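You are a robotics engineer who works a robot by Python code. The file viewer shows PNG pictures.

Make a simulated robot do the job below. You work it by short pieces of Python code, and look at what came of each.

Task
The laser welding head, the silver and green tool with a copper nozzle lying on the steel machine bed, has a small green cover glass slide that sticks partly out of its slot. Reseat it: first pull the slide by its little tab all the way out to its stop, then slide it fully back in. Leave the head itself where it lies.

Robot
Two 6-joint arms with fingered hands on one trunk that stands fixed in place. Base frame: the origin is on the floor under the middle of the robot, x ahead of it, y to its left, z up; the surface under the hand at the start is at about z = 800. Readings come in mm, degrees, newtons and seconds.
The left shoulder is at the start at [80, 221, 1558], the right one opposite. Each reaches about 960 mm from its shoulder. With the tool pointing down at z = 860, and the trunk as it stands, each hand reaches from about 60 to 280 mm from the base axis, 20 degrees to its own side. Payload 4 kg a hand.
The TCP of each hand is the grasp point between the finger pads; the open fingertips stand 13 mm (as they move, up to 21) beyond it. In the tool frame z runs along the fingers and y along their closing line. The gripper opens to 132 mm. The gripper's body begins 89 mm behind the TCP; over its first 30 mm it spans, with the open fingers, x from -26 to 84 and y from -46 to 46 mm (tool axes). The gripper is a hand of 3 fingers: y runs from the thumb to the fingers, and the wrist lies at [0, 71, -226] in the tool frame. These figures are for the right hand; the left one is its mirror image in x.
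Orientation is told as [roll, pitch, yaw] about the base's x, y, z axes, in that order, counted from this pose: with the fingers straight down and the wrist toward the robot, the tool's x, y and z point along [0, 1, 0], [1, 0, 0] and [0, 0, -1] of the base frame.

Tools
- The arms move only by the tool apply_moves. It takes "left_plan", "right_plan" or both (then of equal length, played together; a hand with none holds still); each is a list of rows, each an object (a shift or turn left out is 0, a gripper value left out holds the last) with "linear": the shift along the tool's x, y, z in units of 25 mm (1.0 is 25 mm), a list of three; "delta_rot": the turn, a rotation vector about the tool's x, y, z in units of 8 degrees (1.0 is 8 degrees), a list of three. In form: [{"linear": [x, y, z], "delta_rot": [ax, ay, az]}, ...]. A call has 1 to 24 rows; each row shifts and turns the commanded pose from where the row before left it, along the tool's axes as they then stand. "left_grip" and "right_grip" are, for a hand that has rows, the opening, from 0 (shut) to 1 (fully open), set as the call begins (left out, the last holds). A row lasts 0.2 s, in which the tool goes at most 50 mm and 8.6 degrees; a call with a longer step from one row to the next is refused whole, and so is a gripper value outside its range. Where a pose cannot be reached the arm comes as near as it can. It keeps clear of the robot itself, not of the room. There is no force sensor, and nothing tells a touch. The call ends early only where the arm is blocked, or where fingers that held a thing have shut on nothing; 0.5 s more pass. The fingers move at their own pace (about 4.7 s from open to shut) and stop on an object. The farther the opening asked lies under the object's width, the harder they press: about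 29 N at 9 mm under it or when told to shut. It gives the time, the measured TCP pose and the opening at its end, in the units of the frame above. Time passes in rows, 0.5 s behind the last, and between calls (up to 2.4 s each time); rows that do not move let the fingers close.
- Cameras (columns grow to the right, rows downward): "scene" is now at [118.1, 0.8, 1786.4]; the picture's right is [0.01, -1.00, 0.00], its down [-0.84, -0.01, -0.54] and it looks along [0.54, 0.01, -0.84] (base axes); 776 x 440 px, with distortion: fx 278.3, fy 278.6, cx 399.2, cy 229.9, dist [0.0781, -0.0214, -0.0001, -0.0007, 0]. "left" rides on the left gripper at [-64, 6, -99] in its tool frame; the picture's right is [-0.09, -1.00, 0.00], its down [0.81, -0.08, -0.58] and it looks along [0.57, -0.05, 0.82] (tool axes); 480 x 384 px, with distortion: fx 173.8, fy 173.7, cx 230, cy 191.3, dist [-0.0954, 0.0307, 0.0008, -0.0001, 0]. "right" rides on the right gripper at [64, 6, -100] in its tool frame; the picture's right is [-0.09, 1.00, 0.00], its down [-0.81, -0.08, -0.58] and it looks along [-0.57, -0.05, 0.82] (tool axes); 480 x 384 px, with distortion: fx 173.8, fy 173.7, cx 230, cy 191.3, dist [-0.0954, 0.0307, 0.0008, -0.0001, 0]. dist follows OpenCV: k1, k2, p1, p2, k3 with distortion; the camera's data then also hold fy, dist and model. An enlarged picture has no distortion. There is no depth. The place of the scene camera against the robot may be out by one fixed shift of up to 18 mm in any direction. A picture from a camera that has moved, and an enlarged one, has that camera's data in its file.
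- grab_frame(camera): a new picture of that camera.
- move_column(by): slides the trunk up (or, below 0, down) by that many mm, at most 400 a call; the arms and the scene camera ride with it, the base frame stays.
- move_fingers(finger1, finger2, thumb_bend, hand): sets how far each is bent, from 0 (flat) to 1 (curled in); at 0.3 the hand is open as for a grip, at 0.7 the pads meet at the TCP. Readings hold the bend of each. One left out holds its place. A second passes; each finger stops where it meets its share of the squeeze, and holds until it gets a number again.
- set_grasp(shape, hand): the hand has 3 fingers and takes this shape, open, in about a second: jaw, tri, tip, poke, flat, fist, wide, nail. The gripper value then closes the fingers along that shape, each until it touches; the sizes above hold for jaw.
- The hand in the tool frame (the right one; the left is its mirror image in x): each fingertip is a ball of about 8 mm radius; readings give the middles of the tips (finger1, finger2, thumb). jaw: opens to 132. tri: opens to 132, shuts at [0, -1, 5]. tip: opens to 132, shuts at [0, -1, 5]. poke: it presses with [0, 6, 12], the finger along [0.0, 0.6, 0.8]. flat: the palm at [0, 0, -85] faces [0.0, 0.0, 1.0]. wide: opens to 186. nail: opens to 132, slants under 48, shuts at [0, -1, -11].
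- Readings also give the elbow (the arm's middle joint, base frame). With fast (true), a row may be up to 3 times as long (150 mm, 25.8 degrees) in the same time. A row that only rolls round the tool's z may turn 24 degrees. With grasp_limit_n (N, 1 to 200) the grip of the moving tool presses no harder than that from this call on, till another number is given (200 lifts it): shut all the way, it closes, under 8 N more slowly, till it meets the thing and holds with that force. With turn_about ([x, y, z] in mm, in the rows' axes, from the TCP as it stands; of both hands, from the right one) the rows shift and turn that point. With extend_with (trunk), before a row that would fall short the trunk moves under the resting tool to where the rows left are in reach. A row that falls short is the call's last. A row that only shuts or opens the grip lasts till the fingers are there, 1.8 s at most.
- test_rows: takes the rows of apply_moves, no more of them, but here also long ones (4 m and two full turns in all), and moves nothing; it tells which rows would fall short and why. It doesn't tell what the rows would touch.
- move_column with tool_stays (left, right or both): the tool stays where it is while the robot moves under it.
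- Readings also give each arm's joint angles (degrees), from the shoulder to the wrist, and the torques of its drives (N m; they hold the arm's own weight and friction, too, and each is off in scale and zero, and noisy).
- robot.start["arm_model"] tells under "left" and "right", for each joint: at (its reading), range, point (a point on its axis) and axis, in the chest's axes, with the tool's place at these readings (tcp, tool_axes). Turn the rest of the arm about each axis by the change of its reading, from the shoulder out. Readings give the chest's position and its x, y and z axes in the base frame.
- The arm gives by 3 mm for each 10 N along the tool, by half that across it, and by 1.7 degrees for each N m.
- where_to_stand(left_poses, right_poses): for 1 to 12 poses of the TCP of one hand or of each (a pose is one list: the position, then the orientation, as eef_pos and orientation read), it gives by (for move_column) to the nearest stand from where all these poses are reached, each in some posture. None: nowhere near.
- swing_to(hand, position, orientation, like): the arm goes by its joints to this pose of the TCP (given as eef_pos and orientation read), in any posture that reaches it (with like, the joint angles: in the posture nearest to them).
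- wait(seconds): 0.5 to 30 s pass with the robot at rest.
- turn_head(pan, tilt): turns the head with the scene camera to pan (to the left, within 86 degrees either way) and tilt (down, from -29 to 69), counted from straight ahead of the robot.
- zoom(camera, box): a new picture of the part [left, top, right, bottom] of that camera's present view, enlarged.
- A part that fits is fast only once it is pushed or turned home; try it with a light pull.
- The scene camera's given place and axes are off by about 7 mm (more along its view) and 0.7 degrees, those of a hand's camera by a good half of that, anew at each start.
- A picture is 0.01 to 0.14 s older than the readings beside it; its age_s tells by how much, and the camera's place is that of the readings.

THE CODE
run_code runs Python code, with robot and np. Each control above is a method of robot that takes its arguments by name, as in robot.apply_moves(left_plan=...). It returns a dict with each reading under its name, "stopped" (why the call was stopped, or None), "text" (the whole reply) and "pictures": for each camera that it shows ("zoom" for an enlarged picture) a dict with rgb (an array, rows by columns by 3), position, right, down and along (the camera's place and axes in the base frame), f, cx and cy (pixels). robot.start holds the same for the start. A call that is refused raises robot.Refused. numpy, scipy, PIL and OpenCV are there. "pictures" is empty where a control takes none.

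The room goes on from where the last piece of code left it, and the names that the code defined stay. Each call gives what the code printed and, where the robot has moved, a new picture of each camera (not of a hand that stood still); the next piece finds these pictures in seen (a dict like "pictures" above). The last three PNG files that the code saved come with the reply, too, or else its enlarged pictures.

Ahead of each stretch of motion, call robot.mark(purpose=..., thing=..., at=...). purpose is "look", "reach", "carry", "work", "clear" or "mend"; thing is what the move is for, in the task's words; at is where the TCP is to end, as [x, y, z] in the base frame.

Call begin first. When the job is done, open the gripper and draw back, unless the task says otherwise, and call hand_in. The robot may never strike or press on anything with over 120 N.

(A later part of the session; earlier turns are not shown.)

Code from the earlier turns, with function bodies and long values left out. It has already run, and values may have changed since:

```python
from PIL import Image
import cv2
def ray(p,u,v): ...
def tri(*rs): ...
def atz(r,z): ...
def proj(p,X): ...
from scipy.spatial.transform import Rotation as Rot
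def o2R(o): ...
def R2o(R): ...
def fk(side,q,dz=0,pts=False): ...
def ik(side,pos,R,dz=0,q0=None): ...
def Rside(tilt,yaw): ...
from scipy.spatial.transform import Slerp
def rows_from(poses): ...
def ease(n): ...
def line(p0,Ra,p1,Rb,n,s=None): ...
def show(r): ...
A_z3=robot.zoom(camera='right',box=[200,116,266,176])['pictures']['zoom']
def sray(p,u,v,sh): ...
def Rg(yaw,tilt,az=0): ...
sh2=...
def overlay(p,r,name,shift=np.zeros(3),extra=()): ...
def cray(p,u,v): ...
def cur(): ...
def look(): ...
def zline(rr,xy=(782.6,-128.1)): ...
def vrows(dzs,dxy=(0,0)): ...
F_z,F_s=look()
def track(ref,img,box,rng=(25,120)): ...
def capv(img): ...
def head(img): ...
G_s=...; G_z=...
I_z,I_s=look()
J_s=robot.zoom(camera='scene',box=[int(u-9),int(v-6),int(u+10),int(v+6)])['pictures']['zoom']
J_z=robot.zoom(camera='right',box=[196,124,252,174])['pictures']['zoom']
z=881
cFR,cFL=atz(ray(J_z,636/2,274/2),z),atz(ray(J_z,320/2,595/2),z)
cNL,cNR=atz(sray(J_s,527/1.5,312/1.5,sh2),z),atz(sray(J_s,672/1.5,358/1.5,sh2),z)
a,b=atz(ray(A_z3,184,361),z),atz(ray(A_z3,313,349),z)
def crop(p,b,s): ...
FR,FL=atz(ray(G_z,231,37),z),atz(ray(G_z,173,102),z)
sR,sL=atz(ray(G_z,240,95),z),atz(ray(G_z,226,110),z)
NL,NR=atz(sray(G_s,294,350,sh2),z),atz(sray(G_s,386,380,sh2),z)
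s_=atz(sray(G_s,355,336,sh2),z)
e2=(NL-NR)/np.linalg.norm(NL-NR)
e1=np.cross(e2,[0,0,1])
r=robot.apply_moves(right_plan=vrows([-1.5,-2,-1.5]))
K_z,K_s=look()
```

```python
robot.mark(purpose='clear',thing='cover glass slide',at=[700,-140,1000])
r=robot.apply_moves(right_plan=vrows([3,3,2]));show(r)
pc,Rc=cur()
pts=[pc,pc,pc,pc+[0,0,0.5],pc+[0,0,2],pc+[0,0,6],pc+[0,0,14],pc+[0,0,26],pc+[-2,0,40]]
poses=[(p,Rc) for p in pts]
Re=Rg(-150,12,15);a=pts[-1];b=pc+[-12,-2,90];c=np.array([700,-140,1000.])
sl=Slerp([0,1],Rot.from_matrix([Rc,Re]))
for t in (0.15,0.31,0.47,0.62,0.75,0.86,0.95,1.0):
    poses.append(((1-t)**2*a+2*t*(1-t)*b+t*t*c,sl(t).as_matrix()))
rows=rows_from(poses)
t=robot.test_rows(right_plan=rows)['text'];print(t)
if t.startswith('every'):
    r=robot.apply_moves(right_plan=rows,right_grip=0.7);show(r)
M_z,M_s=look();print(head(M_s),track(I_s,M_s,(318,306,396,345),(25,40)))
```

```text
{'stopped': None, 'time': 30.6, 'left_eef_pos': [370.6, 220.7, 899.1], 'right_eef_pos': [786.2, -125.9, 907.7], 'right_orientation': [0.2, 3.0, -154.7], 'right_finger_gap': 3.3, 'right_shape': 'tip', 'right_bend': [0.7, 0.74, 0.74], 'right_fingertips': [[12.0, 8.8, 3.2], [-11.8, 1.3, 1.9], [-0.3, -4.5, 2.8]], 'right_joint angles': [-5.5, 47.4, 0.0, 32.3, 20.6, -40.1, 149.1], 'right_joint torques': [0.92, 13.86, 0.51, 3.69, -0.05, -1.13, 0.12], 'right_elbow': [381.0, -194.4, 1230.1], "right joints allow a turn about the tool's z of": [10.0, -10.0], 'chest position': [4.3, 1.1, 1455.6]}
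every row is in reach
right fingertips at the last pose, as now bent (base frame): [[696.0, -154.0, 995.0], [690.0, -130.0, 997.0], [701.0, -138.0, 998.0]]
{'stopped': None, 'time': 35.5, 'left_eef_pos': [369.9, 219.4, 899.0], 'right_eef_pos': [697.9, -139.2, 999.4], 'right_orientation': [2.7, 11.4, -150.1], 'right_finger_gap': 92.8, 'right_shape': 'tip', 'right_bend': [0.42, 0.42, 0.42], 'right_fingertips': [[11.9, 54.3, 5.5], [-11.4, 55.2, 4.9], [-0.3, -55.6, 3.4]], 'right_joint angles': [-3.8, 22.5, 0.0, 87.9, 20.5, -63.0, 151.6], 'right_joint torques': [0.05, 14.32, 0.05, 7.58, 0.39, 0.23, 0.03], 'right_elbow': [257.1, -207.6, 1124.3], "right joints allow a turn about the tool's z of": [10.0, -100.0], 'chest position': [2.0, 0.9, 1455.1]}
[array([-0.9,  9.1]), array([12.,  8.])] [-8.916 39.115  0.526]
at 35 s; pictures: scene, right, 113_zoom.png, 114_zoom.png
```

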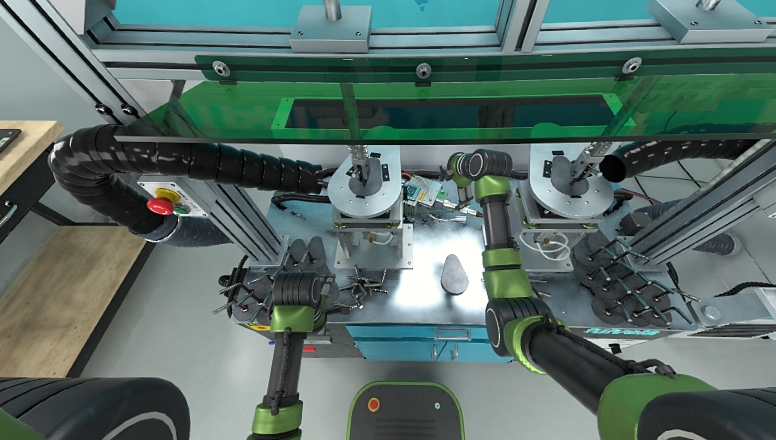

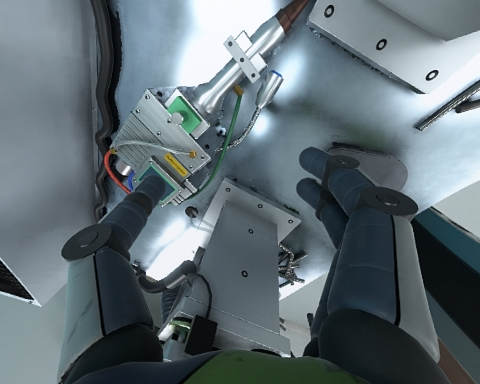

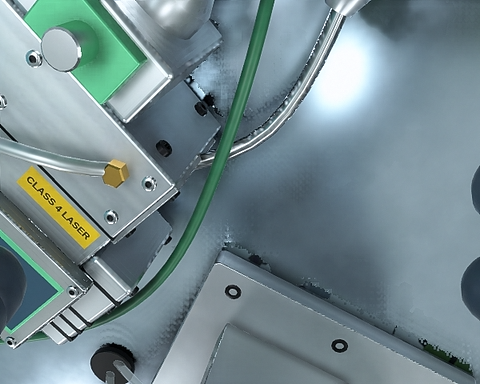

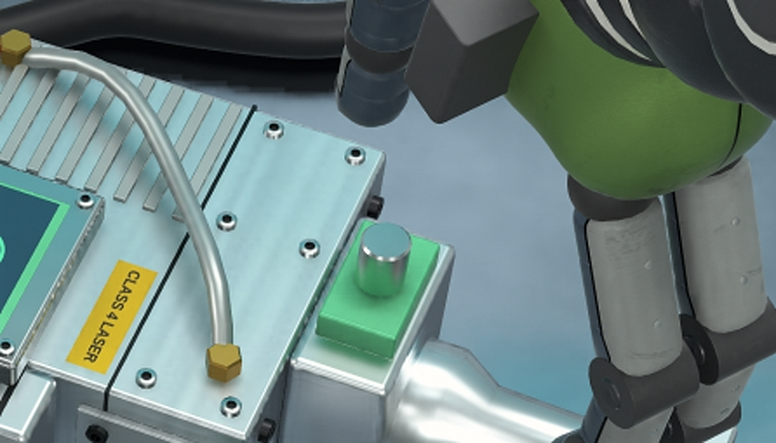

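```python
Image.fromarray(np.hstack([crop(K_s,(285,285,415,405),5),crop(M_s,(285,285,415,405),5)])).save('a.png')
N_z=robot.zoom(camera='right',box=[155,85,220,145])['pictures']['zoom']
Image.fromarray(N_z['rgb']).resize((960,768),Image.LANCZOS).save('b.png')
for nm,im in (('pressed',K_s),('now',M_s)):
    g=im['rgb'].astype(np.float32)
    us=np.arange(330,375);prof=[]
    for v in np.arange(310,390,1.0):
        prof.append(np.mean([cv2.getRectSubPix(g,(1,1),(float(u),float(v+0.34*(u-350))))[0,0] for u in us],axis=0))
    prof=np.array(prof);print(nm,[(310+i,int(x)) for i,x in enumerate(prof[:,1])])
```

```text
pressed [(310, 91), (311, 92), (312, 93), (313, 95), (314, 100), (315, 111), (316, 125), (317, 141), (318, 152), (319, 153), (320, 146), (321, 141), (322, 140), (323, 139), (324, 138), (325, 136), (326, 136), (327, 135), (328, 134), (329, 133), (330, 132), (331, 131), (332, 131), (333, 129), (334, 128), (335, 126), (336, 124), (337, 122), (338, 121), (339, 122), (340, 127), (341, 132), (342, 134), (343, 134), (344, 135), (345, 135), (346, 135), (347, 135), (348, 135), (349, 134), (350, 133), (351, 133), (352, 134), (353, 134), (354, 134), (355, 134), (356, 134), (357, 134), (358, 133), (359, 133), (360, 133), (361, 134), (362, 133), (363, 133), (364, 130), (365, 127), (366, 135), (367, 165), (368, 200), (369, 208), (370, 196), (371, 184), (372, 185), (373, 200), (374, 213), (375, 207), (376, 194), (377, 177), (378, 149), (379, 123), (380, 112), (381, 110), (382, 109), (383, 107), (384, 106), (385, 105), (386, 105), (387, 105), (388, 106), (389, 106)]
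now [(310, 200), (311, 201), (312, 202), (313, 203), (314, 203), (315, 204), (316, 204), (317, 204), (318, 204), (319, 203), (320, 202), (321, 207), (322, 213), (323, 207), (324, 191), (325, 173), (326, 156), (327, 143), (328, 139), (329, 137), (330, 134), (331, 132), (332, 131), (333, 131), (334, 130), (335, 129), (336, 129), (337, 128), (338, 127), (339, 125), (340, 124), (341, 123), (342, 121), (343, 118), (344, 118), (345, 126), (346, 132), (347, 129), (348, 123), (349, 124), (350, 126), (351, 128), (352, 130), (353, 134), (354, 139), (355, 144), (356, 150), (357, 156), (358, 165), (359, 173), (360, 181), (361, 187), (362, 192), (363, 196), (364, 200), (365, 202), (366, 205), (367, 206), (368, 205), (369, 205), (370, 205), (371, 203), (372, 206), (373, 222), (374, 245), (375, 254), (376, 253), (377, 245), (378, 228), (379, 215), (380, 221), (381, 225), (382, 214), (383, 200), (384, 178), (385, 148), (386, 135), (387, 143), (388, 151), (389, 150)]
at 35 s; pictures: a.png, b.png
```

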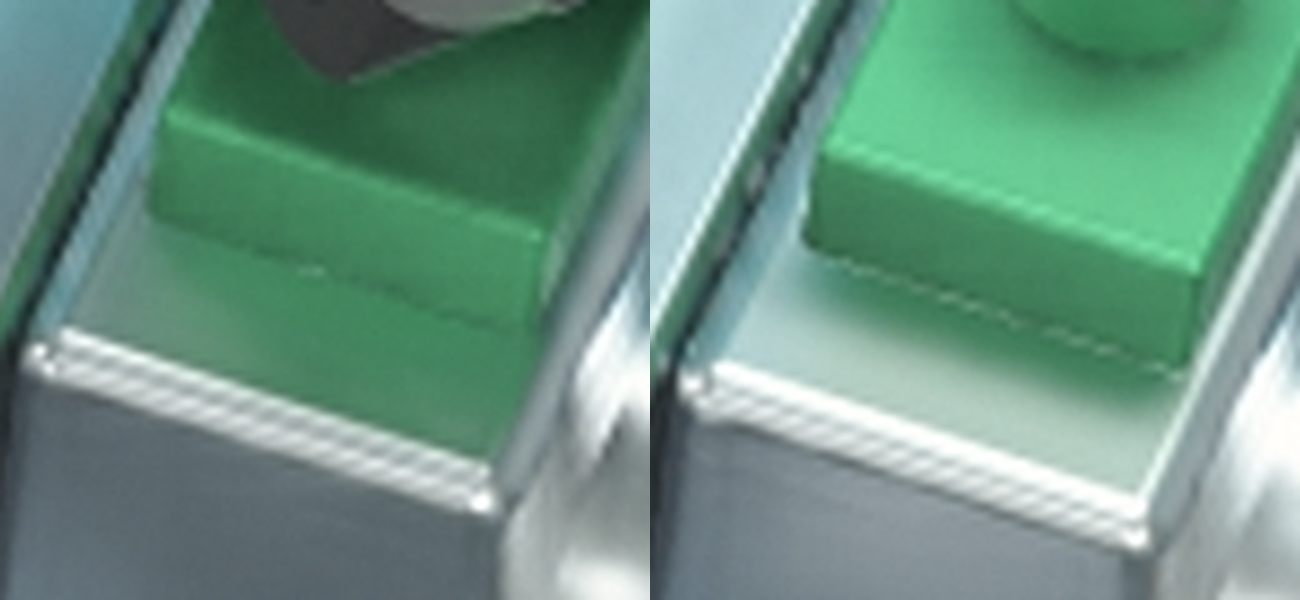

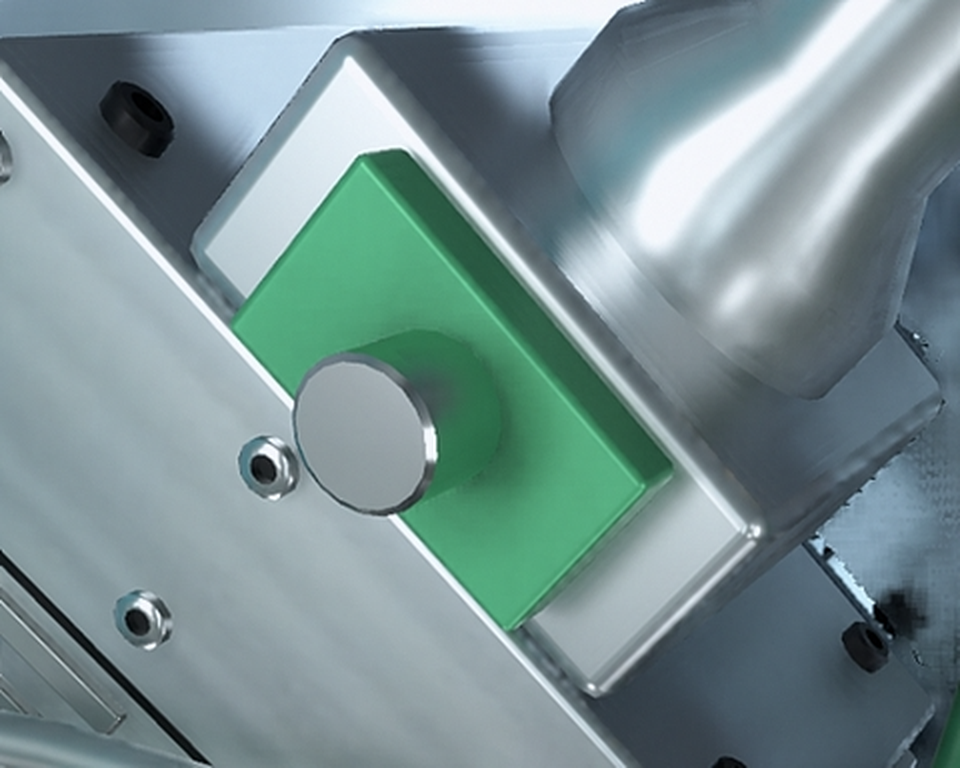

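Request:
hand_in()

```text
Handed in.
```

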